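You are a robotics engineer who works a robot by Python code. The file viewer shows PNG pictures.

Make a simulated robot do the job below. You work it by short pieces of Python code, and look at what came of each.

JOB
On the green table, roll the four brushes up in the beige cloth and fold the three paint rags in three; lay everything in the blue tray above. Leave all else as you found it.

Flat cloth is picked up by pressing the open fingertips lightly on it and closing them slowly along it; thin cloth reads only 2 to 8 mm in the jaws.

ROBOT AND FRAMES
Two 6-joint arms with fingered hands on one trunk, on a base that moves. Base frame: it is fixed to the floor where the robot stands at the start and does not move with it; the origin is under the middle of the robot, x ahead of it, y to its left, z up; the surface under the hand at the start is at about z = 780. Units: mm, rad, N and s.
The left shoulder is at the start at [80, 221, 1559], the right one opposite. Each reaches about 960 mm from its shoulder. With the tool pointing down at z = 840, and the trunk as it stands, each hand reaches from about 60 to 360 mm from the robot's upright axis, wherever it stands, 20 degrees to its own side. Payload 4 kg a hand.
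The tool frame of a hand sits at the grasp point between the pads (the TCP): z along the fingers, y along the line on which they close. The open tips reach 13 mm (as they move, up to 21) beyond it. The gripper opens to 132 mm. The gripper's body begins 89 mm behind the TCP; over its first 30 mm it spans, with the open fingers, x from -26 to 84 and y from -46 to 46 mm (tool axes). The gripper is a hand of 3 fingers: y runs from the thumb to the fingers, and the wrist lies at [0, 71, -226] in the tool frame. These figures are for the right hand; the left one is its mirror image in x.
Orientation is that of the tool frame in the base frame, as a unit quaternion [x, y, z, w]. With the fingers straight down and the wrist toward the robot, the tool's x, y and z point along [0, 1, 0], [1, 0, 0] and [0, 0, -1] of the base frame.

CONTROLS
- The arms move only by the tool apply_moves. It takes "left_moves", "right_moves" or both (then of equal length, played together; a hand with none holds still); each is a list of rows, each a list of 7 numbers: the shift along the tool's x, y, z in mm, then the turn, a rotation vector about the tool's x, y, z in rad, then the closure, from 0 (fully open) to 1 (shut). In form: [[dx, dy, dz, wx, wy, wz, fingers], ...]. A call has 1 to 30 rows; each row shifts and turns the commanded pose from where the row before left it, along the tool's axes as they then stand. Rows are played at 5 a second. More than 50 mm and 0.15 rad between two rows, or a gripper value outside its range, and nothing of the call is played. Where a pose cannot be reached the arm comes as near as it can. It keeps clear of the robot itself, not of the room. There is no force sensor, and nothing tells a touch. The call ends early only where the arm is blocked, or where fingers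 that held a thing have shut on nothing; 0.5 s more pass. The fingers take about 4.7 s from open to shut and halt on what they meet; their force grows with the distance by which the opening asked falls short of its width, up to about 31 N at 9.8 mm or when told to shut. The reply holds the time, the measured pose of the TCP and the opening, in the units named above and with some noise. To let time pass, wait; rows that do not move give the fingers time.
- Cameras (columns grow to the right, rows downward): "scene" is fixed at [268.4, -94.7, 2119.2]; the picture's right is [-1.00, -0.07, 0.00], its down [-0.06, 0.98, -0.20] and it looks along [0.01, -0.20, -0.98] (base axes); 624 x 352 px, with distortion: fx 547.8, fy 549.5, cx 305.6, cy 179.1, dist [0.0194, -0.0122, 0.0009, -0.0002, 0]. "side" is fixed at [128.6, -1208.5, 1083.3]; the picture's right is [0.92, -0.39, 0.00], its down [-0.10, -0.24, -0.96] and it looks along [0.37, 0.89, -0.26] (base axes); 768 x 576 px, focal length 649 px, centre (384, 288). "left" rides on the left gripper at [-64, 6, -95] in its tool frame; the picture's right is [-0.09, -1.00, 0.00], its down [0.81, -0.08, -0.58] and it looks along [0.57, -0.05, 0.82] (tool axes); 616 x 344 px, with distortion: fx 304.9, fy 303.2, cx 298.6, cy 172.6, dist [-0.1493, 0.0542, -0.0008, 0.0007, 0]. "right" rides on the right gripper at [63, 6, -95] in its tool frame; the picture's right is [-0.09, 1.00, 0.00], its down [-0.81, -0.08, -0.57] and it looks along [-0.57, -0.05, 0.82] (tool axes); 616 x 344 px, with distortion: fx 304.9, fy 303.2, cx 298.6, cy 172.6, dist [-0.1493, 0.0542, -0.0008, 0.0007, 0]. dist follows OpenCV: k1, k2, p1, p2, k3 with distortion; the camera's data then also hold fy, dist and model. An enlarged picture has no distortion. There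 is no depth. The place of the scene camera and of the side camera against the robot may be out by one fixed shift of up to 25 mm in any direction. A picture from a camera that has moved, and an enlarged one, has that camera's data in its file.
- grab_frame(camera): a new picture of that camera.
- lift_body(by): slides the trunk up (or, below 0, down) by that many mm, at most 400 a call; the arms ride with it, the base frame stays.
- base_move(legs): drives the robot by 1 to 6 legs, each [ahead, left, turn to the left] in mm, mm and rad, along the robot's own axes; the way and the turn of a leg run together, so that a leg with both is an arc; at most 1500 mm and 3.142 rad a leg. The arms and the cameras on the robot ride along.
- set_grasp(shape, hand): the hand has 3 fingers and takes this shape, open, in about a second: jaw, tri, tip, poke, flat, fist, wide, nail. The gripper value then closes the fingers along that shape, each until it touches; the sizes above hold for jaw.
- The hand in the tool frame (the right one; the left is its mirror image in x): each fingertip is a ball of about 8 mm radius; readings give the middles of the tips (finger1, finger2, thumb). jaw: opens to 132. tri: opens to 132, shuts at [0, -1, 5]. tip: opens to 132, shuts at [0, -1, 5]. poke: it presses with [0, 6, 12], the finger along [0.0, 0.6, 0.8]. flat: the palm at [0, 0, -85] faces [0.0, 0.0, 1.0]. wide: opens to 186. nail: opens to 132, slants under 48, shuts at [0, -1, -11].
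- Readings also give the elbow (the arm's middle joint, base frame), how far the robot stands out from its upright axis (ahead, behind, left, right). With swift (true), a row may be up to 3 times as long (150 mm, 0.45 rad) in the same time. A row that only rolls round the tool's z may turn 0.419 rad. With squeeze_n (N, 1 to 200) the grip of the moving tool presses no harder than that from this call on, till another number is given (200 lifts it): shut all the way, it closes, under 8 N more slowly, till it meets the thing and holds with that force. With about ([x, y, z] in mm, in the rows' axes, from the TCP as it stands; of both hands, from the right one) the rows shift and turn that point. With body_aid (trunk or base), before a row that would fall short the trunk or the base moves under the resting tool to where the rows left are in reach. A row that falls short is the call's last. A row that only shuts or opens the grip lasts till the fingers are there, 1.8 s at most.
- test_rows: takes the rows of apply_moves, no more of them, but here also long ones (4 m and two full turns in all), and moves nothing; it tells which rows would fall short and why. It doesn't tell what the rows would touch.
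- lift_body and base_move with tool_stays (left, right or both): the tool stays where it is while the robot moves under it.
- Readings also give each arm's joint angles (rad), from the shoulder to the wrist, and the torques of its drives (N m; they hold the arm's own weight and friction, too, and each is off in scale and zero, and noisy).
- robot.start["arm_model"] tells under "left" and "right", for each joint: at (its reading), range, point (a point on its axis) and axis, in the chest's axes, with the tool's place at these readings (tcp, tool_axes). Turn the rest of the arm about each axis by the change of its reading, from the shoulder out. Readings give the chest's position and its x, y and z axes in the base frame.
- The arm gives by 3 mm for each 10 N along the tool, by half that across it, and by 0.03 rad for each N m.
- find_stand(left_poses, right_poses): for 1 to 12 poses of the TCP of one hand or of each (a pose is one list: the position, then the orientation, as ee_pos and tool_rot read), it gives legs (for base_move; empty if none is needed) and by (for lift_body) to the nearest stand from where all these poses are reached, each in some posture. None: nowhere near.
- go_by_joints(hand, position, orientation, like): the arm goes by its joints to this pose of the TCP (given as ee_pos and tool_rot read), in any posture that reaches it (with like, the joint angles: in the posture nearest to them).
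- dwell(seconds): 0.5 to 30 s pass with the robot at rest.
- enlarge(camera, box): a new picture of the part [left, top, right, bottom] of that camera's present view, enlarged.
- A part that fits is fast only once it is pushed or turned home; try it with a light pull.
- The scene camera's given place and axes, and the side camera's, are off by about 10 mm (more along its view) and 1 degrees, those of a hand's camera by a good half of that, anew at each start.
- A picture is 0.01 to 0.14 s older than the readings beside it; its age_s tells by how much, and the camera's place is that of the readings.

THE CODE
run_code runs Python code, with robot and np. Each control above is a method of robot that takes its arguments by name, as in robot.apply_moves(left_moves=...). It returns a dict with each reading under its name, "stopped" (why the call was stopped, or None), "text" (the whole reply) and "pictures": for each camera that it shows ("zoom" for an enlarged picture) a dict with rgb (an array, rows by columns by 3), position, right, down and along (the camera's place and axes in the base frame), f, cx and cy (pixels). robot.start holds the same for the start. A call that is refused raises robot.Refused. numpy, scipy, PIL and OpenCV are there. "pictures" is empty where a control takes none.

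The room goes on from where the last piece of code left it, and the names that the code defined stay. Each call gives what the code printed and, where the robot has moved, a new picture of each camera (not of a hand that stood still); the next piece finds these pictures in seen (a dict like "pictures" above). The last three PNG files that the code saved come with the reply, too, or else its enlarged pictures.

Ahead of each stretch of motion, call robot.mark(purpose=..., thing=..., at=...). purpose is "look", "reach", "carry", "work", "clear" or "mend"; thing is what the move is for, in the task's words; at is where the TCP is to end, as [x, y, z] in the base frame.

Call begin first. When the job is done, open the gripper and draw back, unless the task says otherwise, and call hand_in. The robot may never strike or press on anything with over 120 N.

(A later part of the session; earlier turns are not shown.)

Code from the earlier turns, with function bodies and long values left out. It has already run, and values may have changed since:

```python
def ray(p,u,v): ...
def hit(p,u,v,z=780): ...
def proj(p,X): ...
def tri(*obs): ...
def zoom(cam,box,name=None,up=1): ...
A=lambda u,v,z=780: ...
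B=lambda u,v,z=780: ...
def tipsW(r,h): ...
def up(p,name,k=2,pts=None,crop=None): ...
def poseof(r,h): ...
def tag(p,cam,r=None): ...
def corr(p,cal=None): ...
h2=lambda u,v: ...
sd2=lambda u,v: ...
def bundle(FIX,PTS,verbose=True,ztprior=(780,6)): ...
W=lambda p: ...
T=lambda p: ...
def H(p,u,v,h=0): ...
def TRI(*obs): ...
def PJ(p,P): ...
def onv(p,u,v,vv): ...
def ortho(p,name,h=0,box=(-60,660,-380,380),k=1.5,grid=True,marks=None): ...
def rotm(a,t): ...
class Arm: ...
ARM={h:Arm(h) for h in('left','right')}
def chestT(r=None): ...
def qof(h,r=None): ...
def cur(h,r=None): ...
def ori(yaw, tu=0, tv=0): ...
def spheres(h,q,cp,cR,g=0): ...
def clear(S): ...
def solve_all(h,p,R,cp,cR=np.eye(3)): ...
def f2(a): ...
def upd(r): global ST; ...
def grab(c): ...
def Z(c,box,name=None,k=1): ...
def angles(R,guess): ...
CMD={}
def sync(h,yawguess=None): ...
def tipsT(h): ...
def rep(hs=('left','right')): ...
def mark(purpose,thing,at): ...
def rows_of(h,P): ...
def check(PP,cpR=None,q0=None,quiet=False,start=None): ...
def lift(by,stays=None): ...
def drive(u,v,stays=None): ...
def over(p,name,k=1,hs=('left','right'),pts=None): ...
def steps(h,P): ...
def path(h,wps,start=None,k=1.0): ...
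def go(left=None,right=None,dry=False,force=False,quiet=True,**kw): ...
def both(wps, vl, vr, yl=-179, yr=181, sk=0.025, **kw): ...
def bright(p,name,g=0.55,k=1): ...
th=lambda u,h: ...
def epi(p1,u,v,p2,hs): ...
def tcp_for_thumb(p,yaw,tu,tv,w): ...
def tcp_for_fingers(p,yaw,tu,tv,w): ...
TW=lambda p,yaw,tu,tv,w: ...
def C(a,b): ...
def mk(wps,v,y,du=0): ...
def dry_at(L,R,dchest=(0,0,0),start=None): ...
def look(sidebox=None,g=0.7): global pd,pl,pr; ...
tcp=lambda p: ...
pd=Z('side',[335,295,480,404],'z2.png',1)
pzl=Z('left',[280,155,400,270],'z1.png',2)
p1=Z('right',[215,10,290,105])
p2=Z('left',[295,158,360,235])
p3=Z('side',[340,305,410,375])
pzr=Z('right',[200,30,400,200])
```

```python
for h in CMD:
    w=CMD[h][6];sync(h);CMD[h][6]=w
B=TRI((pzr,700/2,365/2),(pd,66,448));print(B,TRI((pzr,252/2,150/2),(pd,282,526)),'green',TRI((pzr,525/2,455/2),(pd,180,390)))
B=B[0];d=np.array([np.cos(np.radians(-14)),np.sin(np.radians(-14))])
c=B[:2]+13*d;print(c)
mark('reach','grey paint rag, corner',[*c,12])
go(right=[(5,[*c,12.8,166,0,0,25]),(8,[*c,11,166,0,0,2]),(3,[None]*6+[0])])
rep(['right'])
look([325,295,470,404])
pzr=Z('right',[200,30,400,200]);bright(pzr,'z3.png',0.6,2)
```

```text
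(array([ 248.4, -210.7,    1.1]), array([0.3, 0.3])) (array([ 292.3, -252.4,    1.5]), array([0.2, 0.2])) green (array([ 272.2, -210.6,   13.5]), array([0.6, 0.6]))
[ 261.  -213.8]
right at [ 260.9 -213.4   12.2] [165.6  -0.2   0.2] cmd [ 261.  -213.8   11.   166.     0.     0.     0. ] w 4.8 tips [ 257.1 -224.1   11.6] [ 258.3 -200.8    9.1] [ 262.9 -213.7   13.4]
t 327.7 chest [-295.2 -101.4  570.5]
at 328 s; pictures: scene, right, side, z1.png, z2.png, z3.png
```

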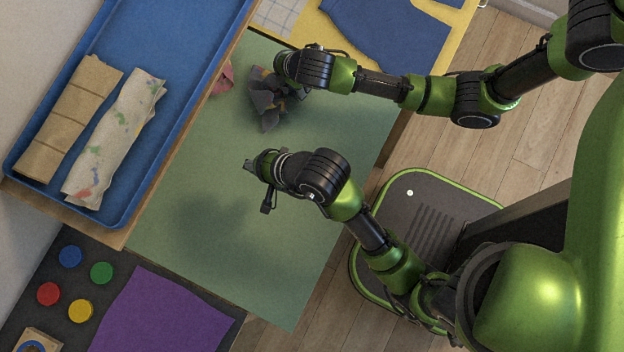

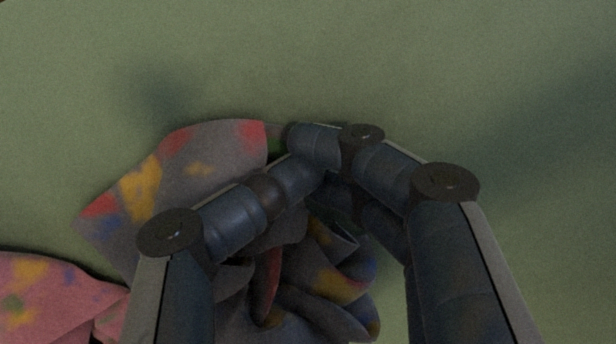

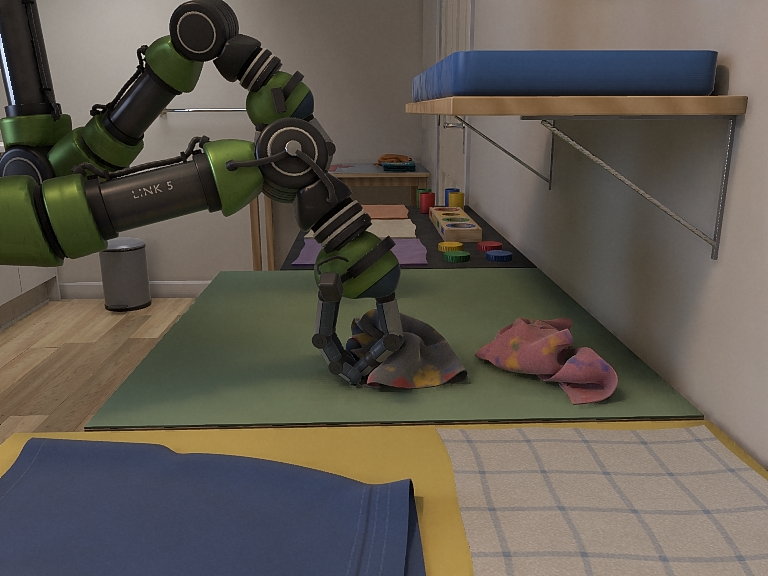

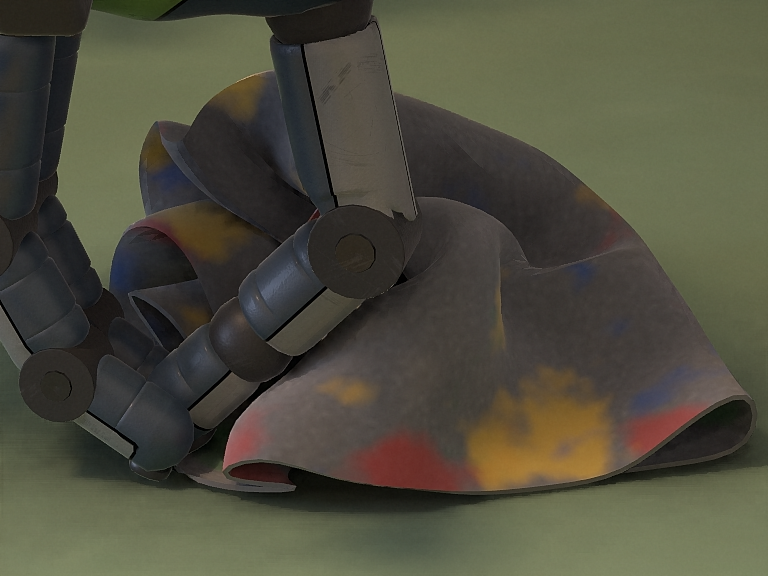

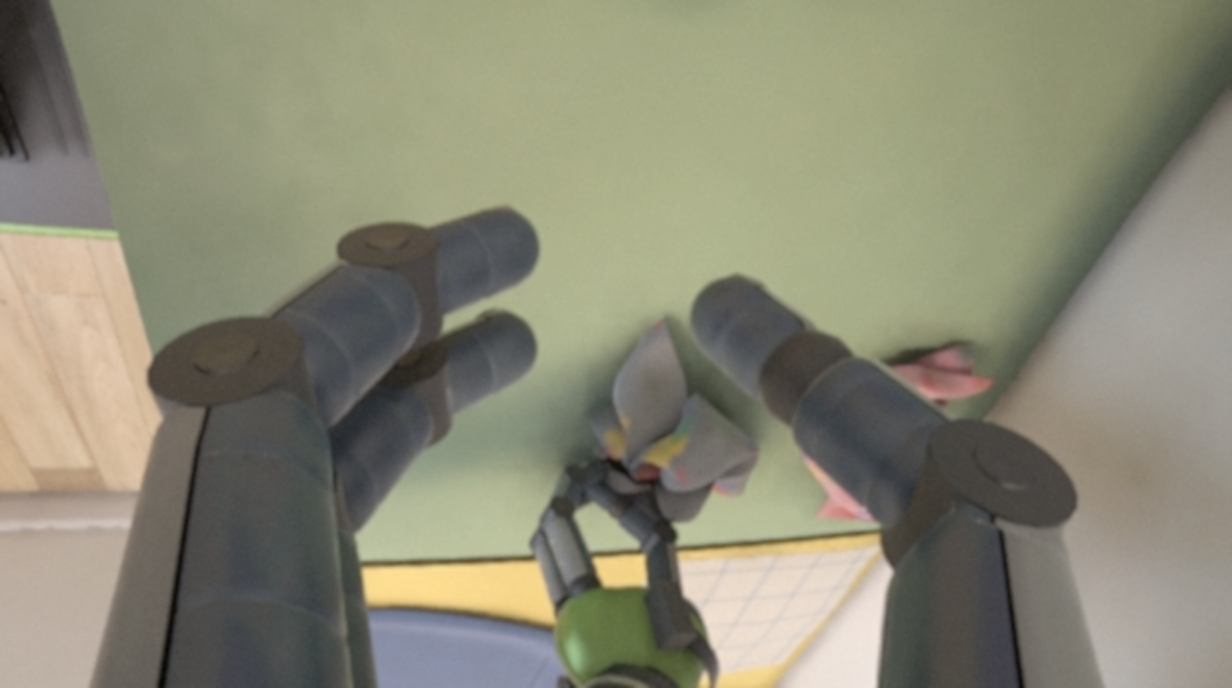

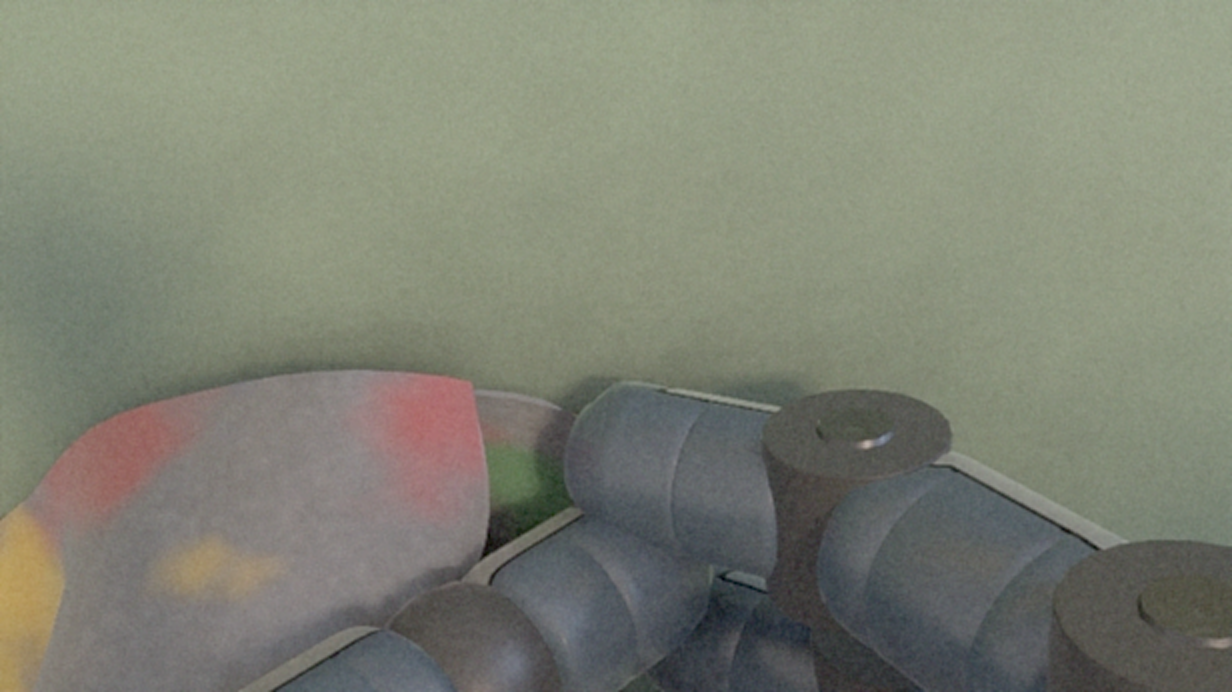

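```python
mark('work','grey paint rag, shake out',[225,-200,330])
go(right=[(7,[250,-212,110,168,3,0,0])])
rep(['right'])
look([305,240,480,404])
```

```text
right at [ 249.9 -211.6  110.1] [167.6   2.8   0.1] cmd [ 250. -212.  110.  168.    3.    0.    0.] w 4.8 tips [ 246.5 -222.5  109.3] [ 247.  -199.1  106.9] [ 250.5 -212.   112. ]
t 329.6 chest [-294.9 -101.5  570.5]
at 330 s; pictures: scene, right, side, z1.png, z2.png, z3.png
```

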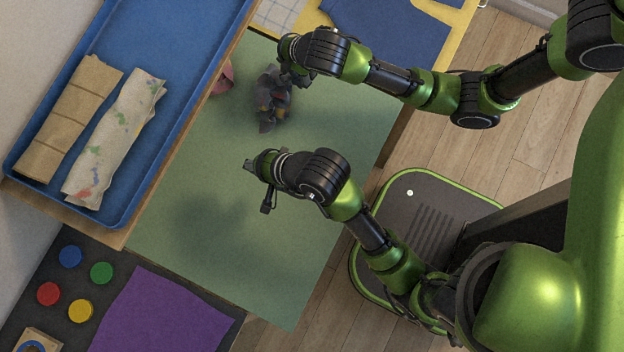

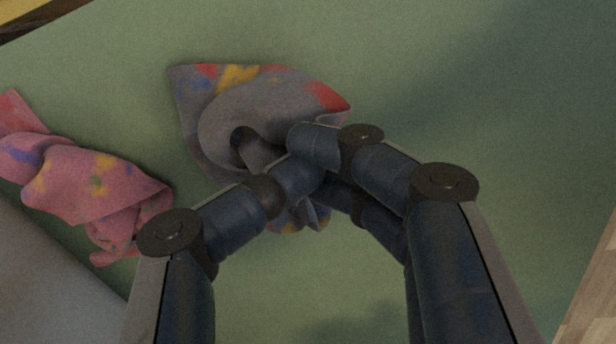

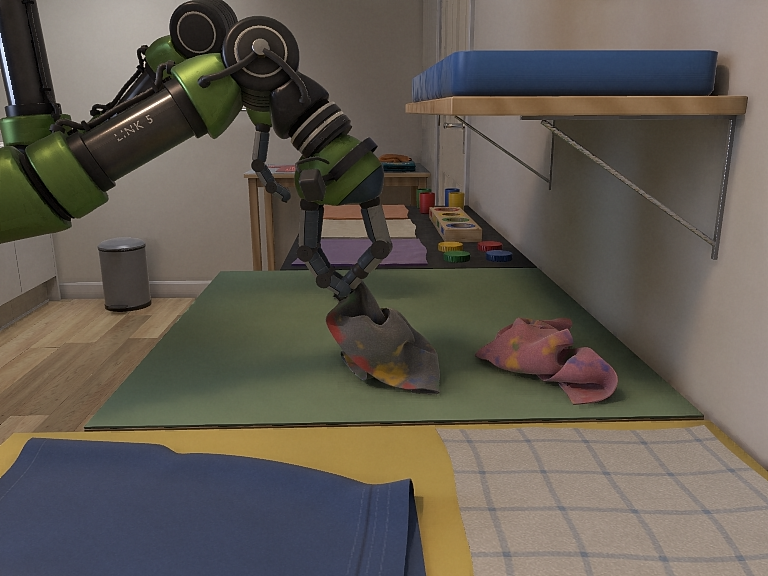

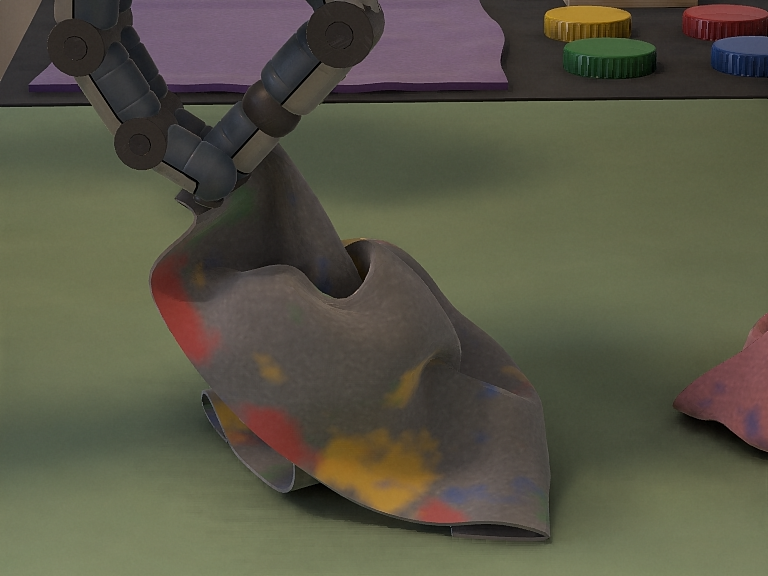

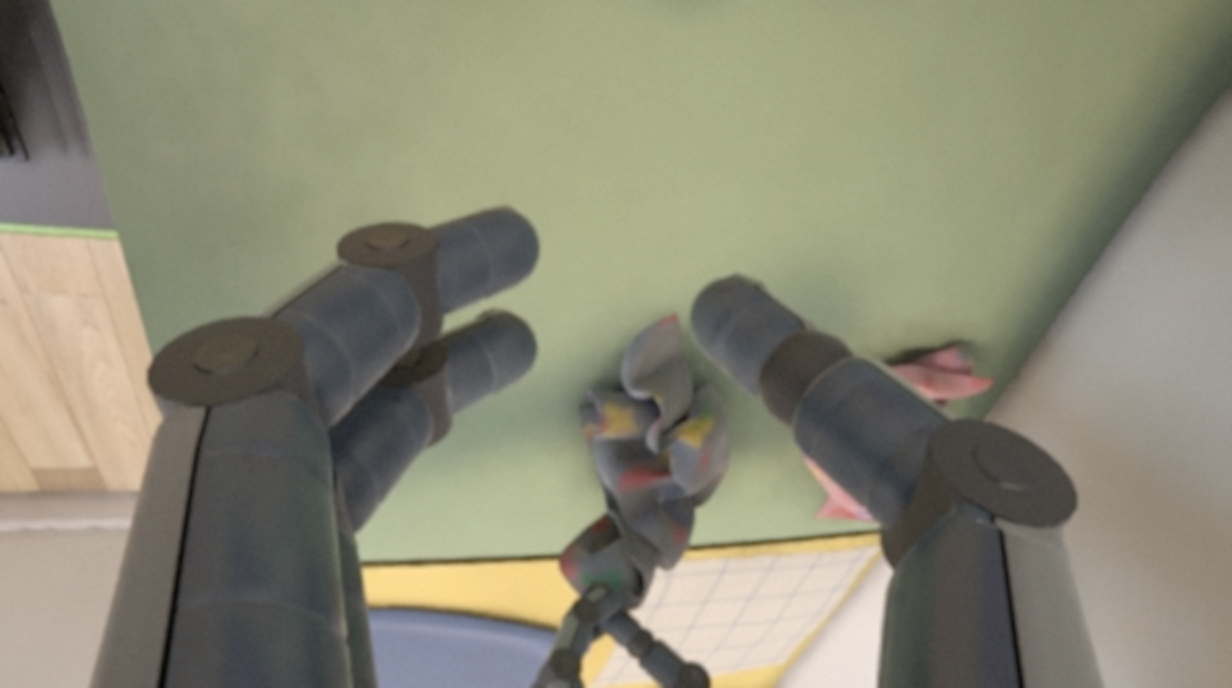

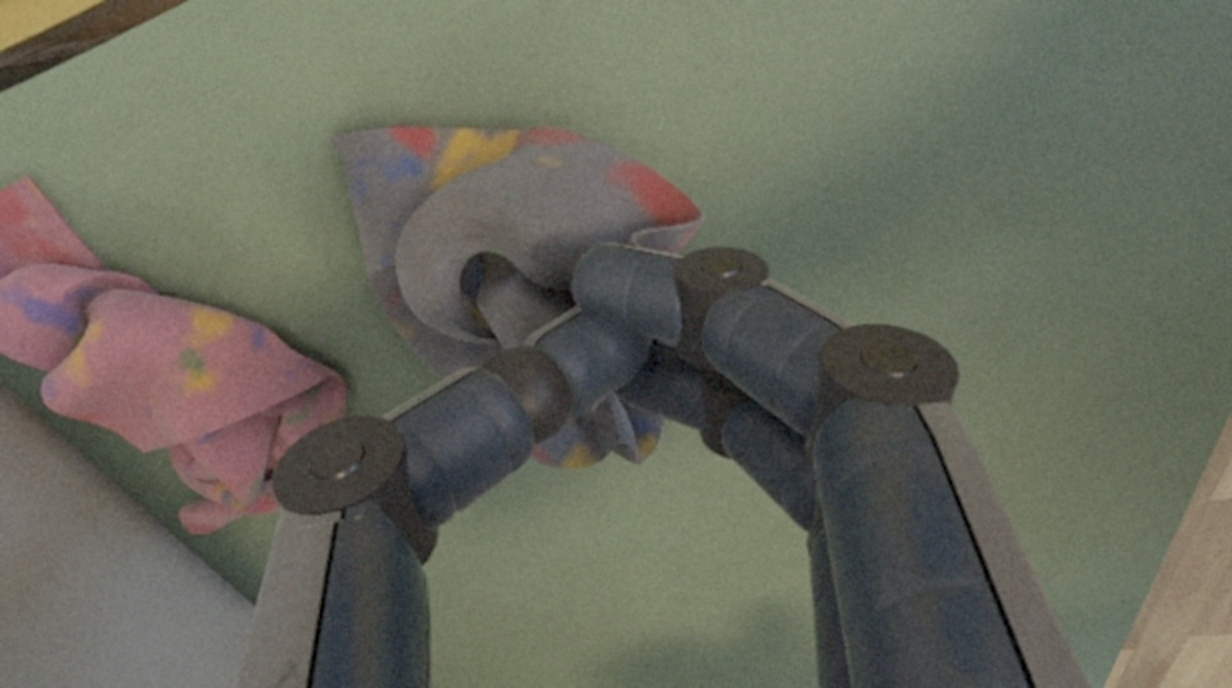

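```python
go(right=[(4,[245,-200,230,169,10,0,0]),(5,[235,-185,385,170,24,0,0])],quiet=False)
rep(['right'])
look([200,0,480,400])
```

```text
right n 9 step 41 0.064 unreach [] margin [1.41 1.29 0.17 2.33 0.24 0.11] |q5|min 1.41 dq 0.08 clear 60 palm/shelf @1 qend [-0.46 0.44 2.40 -0.53 -1.77 -2.89]
arms 114 wrist/wrist @3
right at [ 235.7 -184.9  385.1] [169.5  23.7  -0.3] cmd [ 235. -185.  385.  170.   24.    0.    0.] w 4.6 tips [ 233.1 -195.8  383.4] [ 233.7 -172.5  380.8] [ 235.6 -185.2  387.1]
t 331.9 chest [-294.7 -101.2  570.5]
at 332 s; pictures: scene, right, side, z1.png, z2.png, z3.png
```

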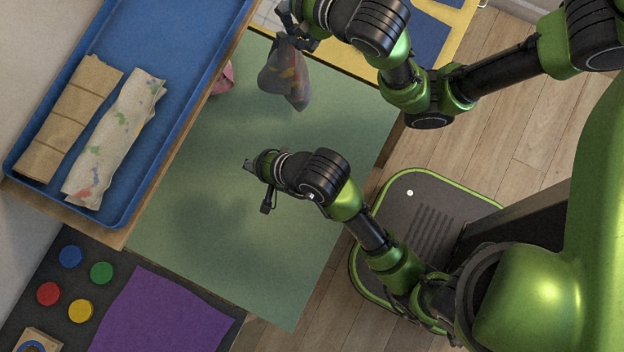

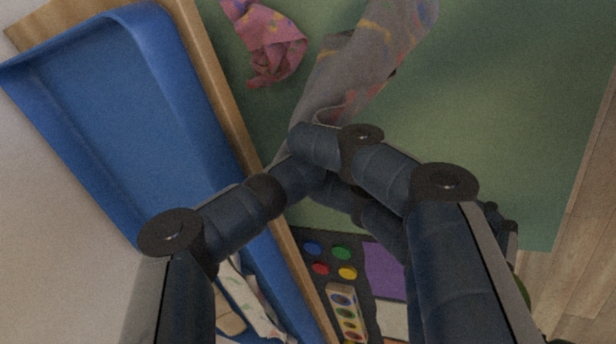

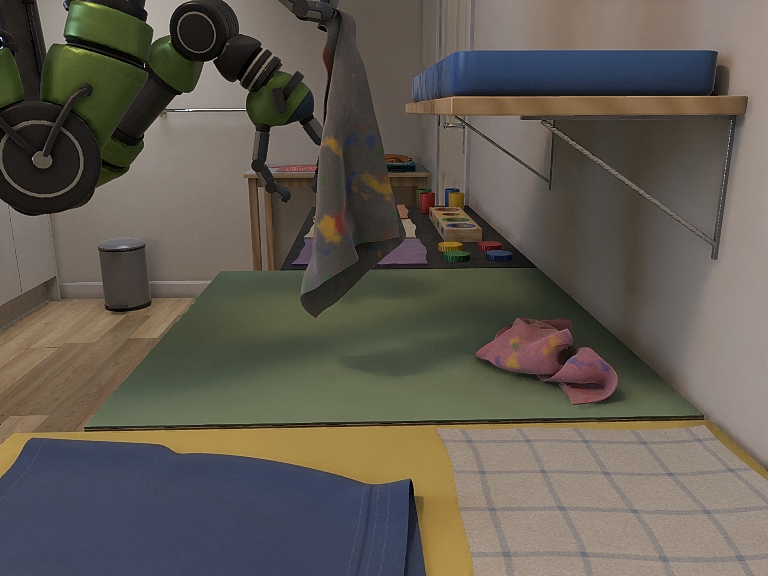

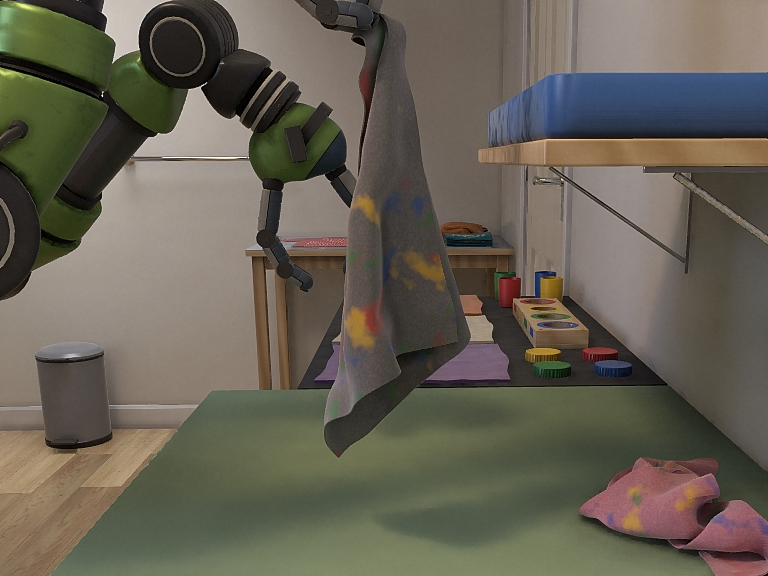

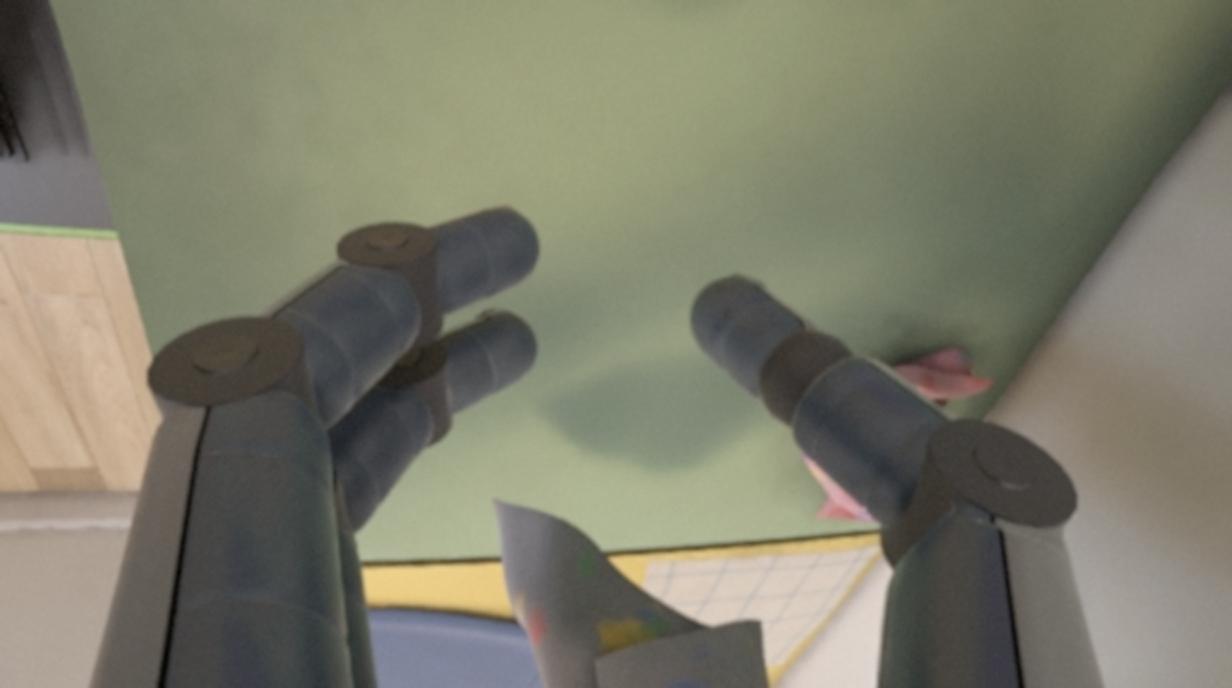

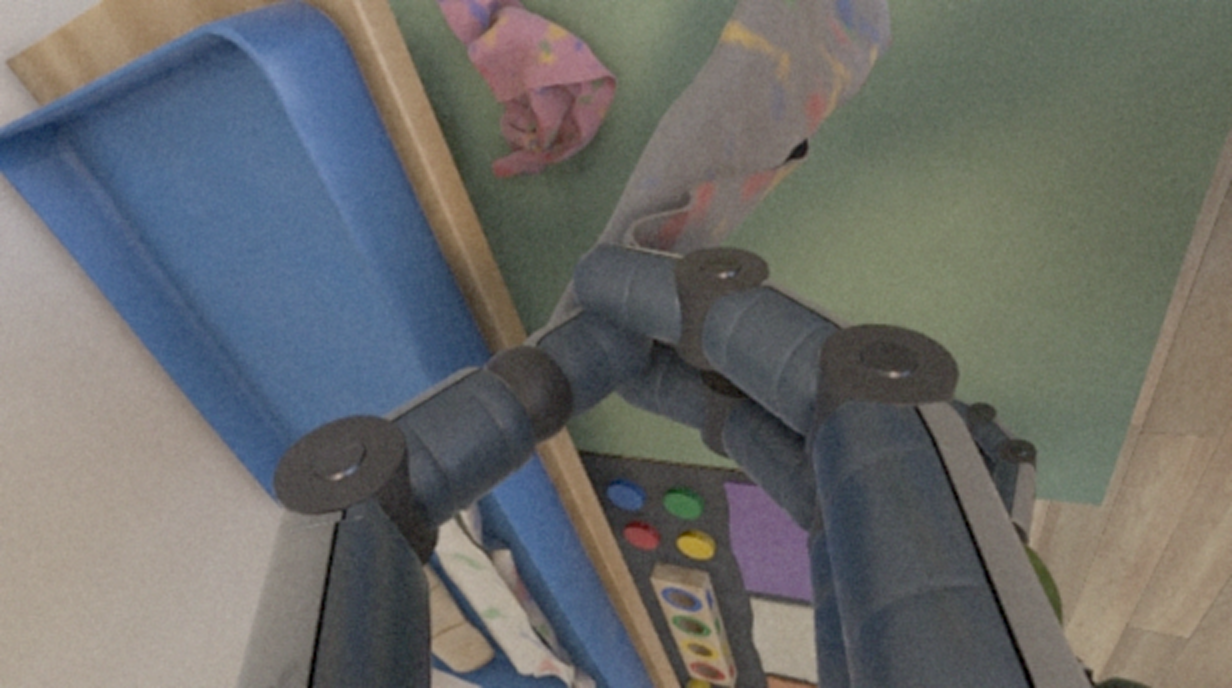

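```python
pd=Z('side',[280,170,440,325]);bright(pd,'z1.png',0.6,1.3)
pz=Z('left',[235,240,405,344]);bright(pz,'z2.png',0.6,2)
ps=Z('scene',[235,10,335,120]);bright(ps,'z3.png',0.6,2)
```

```text
at 336 s; pictures: z1.png, z2.png, z3.png
```

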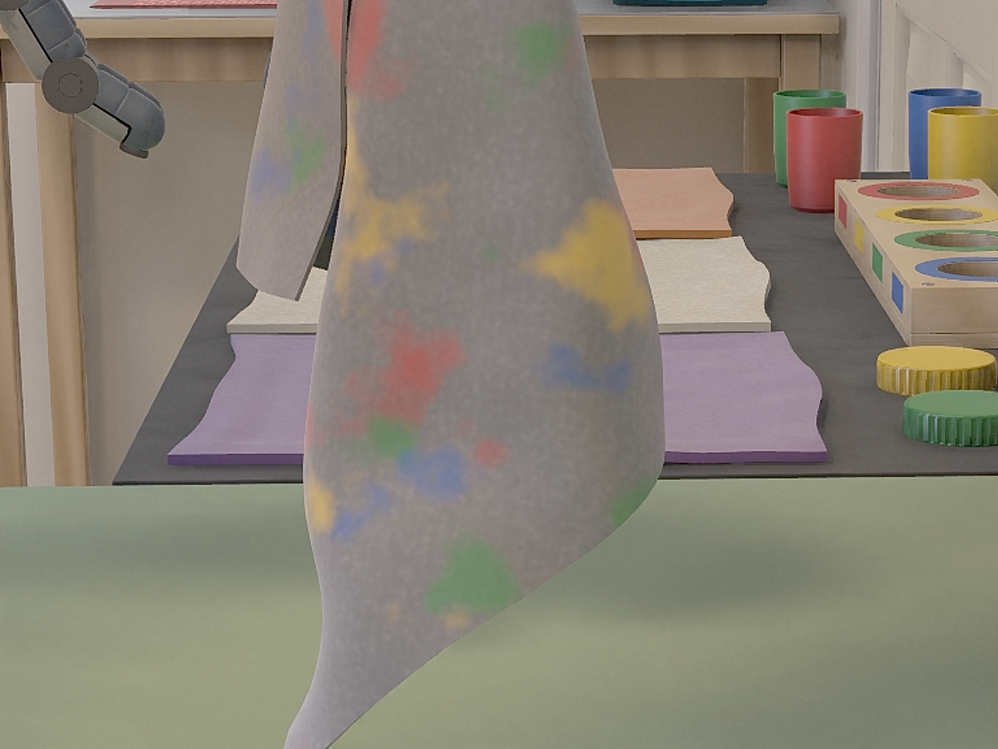

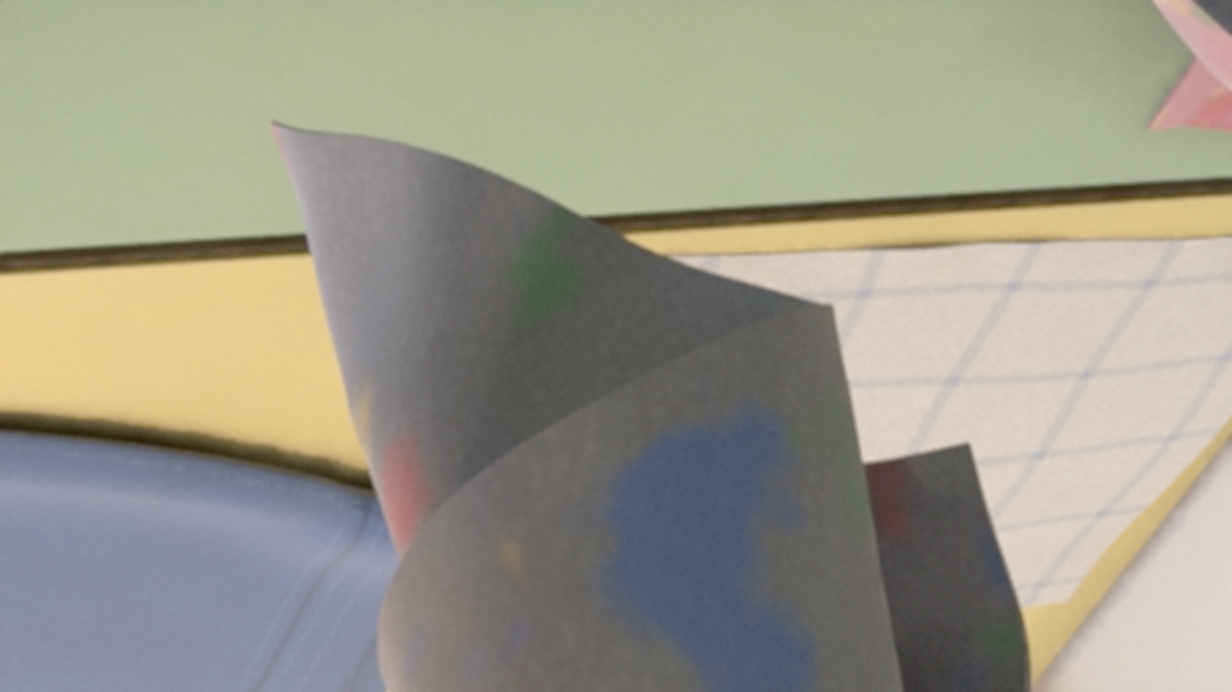

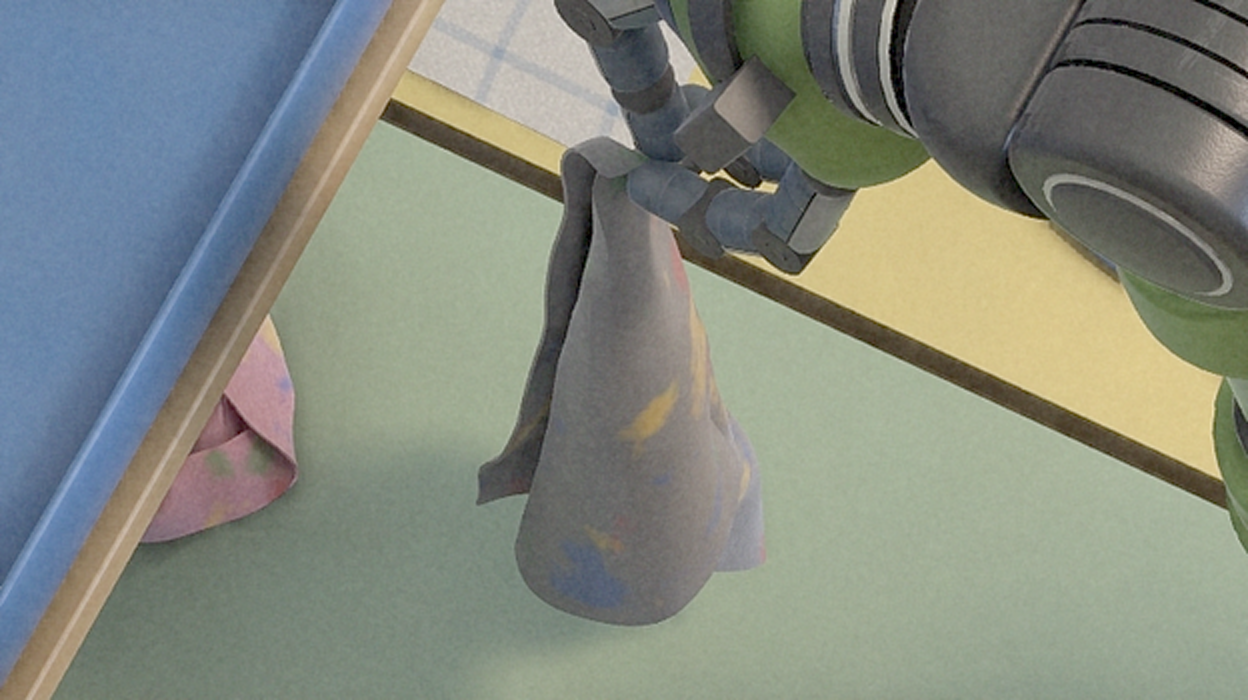

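```python
upd(robot.dwell(seconds=4))
pd=Z('side',[250,120,470,340]);bright(pd,'z1.png',0.6,1.3)
pz=Z('left',[225,230,425,344]);bright(pz,'z2.png',0.6,2)
ps=Z('scene',[235,10,335,120]);bright(ps,'z3.png',0.6,2)
```

```text
at 341 s; pictures: scene, side, z1.png, z2.png, z3.png
```

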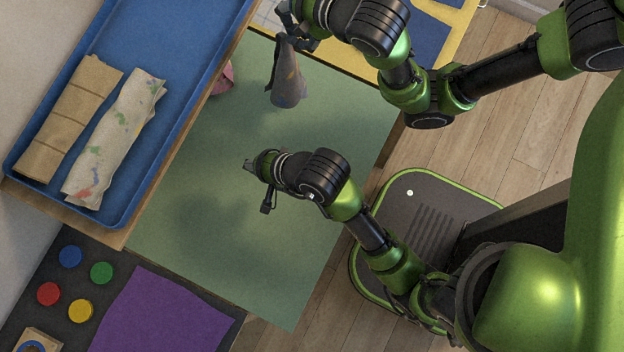

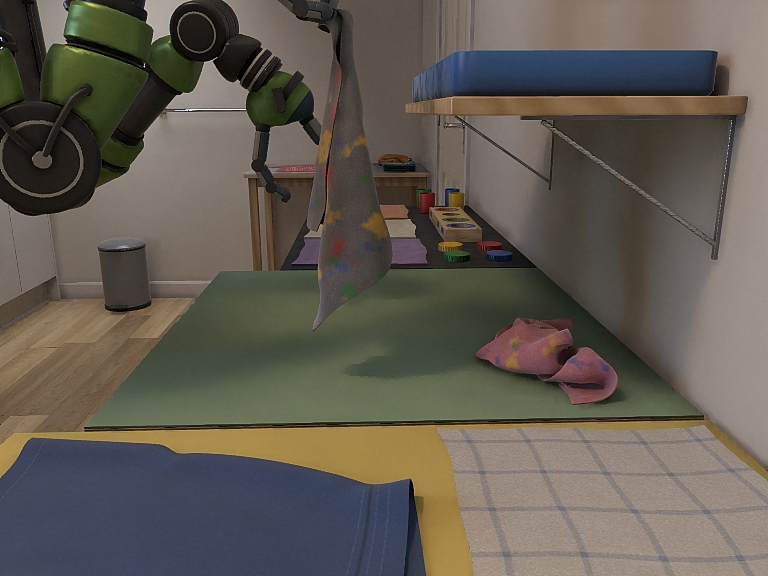

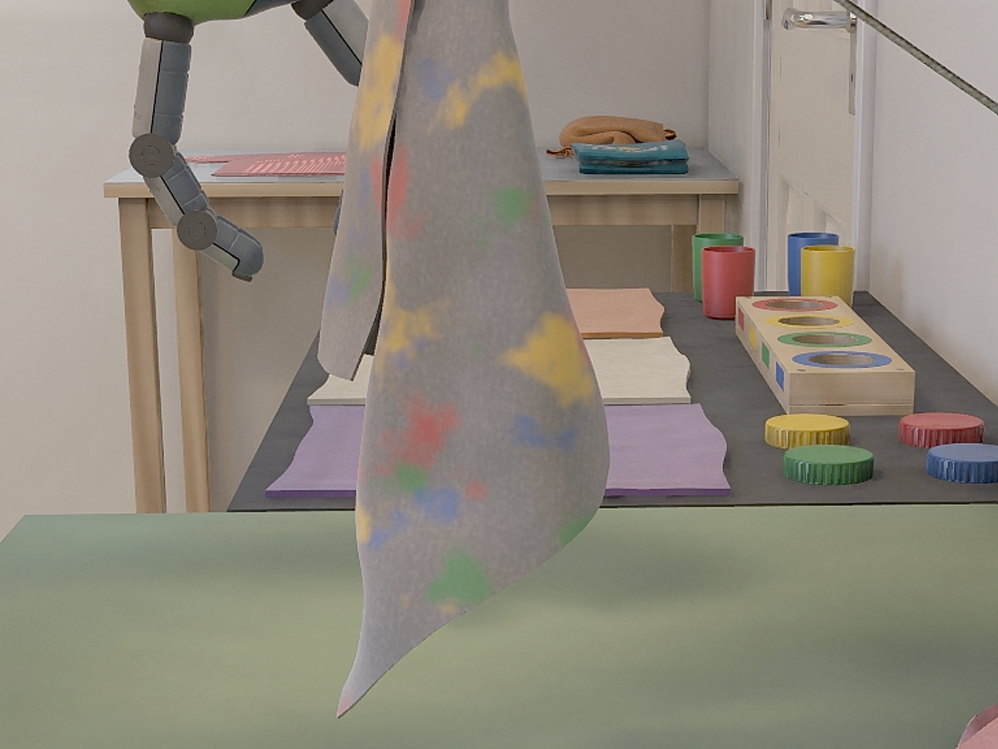

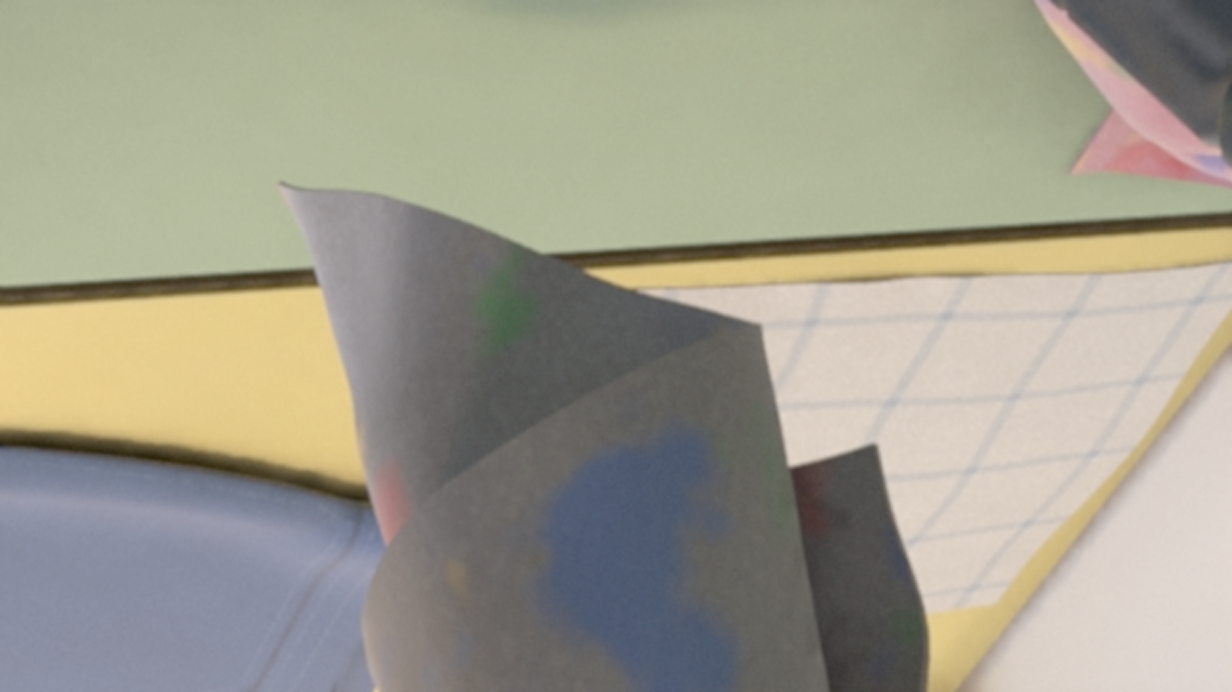

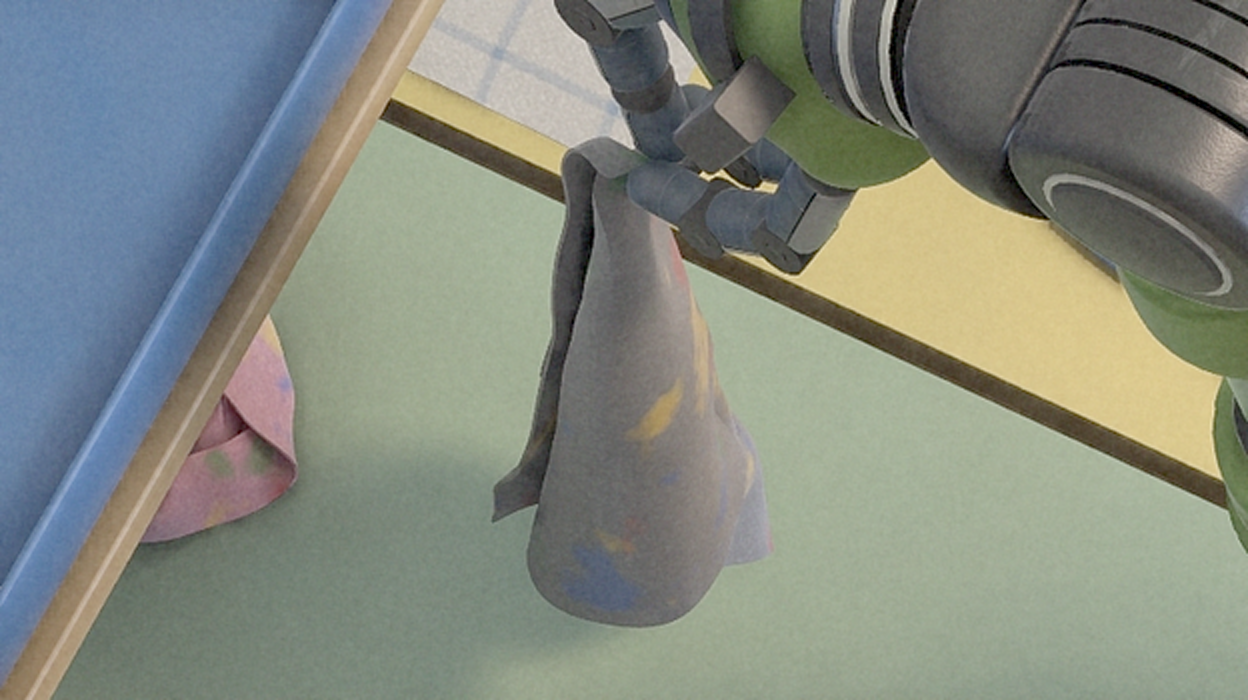

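```python
s=1.3
print('D',TRI((pd,338/s,716/s),(pz,280/2,184/2),(ps,773/2,550/2)))
Q=TRI((pz,877/2,445/2),(ps,493/2,520/2));print('Q',Q)
print('Q edge up',TRI((pz,928/2,620/2),(ps,495/2,485/2)),'Q edge low',TRI((pz,792/2,468/2),(ps,537/2,503/2)))
print('fold',TRI((pz,762/2,326/2),(pd,600/s,510/s)), TRI((pz,762/2,326/2),(ps,528/2,560/2)))
for vv in (-180,-200,-220): print('P',onv(pd,352/s,380/s,vv))
print(np.round(PJ(pd,Q[0])*s))
pr=grab('right');bright(pr,'z1.png',0.6,2)
```

```text
D (array([ 211.3, -198.2,   55.1]), array([0.3, 1.2, 1.1]))
Q (array([ 285. , -131.3,  159.2]), array([0.8, 0.8]))
Q edge up (array([ 284. , -135.4,  183.8]), array([0.8, 0.8])) Q edge low (array([ 275.9, -144.7,  154.8]), array([1.4, 1.4]))
fold (array([ 296.5, -168.8,  115.1]), array([1.5, 1.5])) (array([ 272.5, -129.9,  138.3]), array([0.9, 0.9]))
P [ 217.8 -180.   162.5]
P [ 219.2 -200.   166.2]
P [ 220.6 -220.   169.8]
[[558. 362.]]
at 341 s; pictures: z1.png
```

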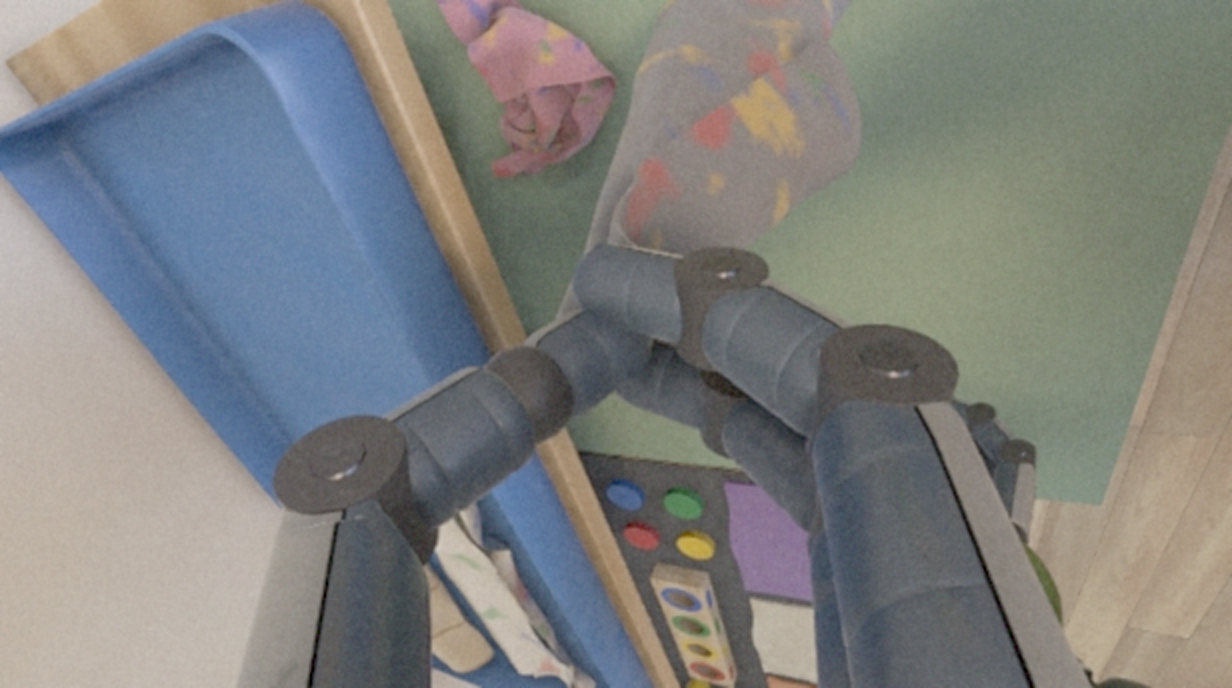

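```python
for P in ([296.5,-168.8,115.1],[272.5,-129.9,138.3],[219,-200,166]): print(np.round(PJ(ps,P)*2),np.round(PJ(pz,P)*2),np.round(PJ(pd,P)*1.3))
def ikq(h,b,q=None):
    cp,cR=chestT();b=np.array(b,float)
    q,e=ARM[h].ik(cR.T@(b[:3]-cp),cR.T@ori(*b[3:6]).as_matrix(),qof(h) if q is None else q)
    return q,e,np.minimum(q-ARM[h].rng[:,0],ARM[h].rng[:,1]-q)
print(ARM['left'].rng)
for yaw in(-180,-200,-215):
  for tu in (0,20):
    for tv in(-30,-50,-70):
        q,e,m=ikq('left',[280,-135,175,yaw,tu,tv]);print(yaw,tu,tv,'e %.3f'%e,f2(q),'m %.2f'%m.min())
```

```text
[[520. 462.]] [[769. 329.]] [[596. 513.]]
[[525. 560.]] [[757. 327.]] [[522. 421.]]
[[751. 424.]] [[396. 745.]] [[351. 381.]]
[[-1.9  1.9]
 [-1.2  2.2]
 [ 0.   2.6]
 [-2.9  2.9]
 [-2.   2. ]
 [-3.   3. ]]
-180 0 -30 e 0.000 [-0.32 0.28 1.85 0.16 -1.30 -2.60] m 0.40
-180 0 -50 e 0.000 [-0.19 0.19 1.82 0.54 -1.09 -2.63] m 0.37
-180 0 -70 e 0.000 [-0.10 0.14 1.69 0.98 -0.90 -2.79] m 0.21
-180 20 -30 e 0.000 [-0.43 0.10 1.99 -0.16 -0.98 -2.40] m 0.57
-180 20 -50 e 0.000 [-0.30 0.01 1.96 0.15 -0.74 -2.35] m 0.60
-180 20 -70 e 0.000 [-0.22 -0.04 1.86 0.60 -0.50 -2.47] m 0.54
-200 0 -30 e 0.000 [-0.27 0.26 1.84 0.43 -1.21 -2.99] m 0.02
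-200 0 -50 e 0.092 [-0.15 0.18 1.77 0.83 -1.01 -3.00] m 0.00
-200 0 -70 e 0.350 [-0.07 0.15 1.61 1.34 -0.88 -3.00] m 0.00
-200 20 -30 e 0.000 [-0.37 0.07 1.99 0.15 -0.84 -2.88] m 0.12
-200 20 -50 e 0.000 [-0.26 -0.00 1.93 0.57 -0.60 -2.97] m 0.04
-200 20 -70 e 0.351 [-0.18 -0.04 1.79 1.24 -0.44 -3.00] m 0.00
-215 0 -30 e 0.305 [-0.24 0.27 1.80 0.64 -1.20 -3.00] m 0.00
-215 0 -50 e 0.466 [-0.12 0.21 1.71 1.07 -1.03 -3.00] m 0.00
-215 0 -70 e 0.758 [-0.04 0.21 1.49 1.58 -0.97 -3.00] m 0.00
-215 20 -30 e 0.306 [-0.32 0.08 1.97 0.44 -0.84 -3.00] m 0.00
-215 20 -50 e 0.504 [-0.20 0.02 1.89 0.94 -0.64 -3.00] m 0.00
-215 20 -70 e 0.932 [-0.09 0.02 1.70 1.64 -0.60 -3.00] m 0.00
at 341 s; pictures: none, as the robot has not moved
```

```python
mark('reach','grey paint rag, second corner',[283,-140,178])
go(left=[(9,[292,-55,190,-192,12,-52,22])],quiet=False)
rep(['left'])
look([250,120,470,340],0.6)
pz=Z('left',[170,20,450,300]);bright(pz,'z3.png',0.55,2)
```

```text
left n 10 step 21 0.134 unreach [] margin [1.57 1.11 0.22 2.09 0.57 0.02] |q5|min 0.93 dq 0.16 clear 32 palm/shelf @9 qend [-0.01 0.08 1.91 0.78 -0.93 -2.98]
arms 121 wrist/fore @0
left at [292.1 -54.4 190.8] [-192.1   12.3  -52.1] cmd [ 292.  -55.  190. -192.   12.  -52.   22.] w 23.0 tips [276.8 -52.3 173.1] [272.1 -66.7 191.5] [312.4 -57.  194.3]
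t 343.9 chest [-294.4 -101.1  570.5]
at 344 s; pictures: scene, left, side, z1.png, z2.png, z3.png
```

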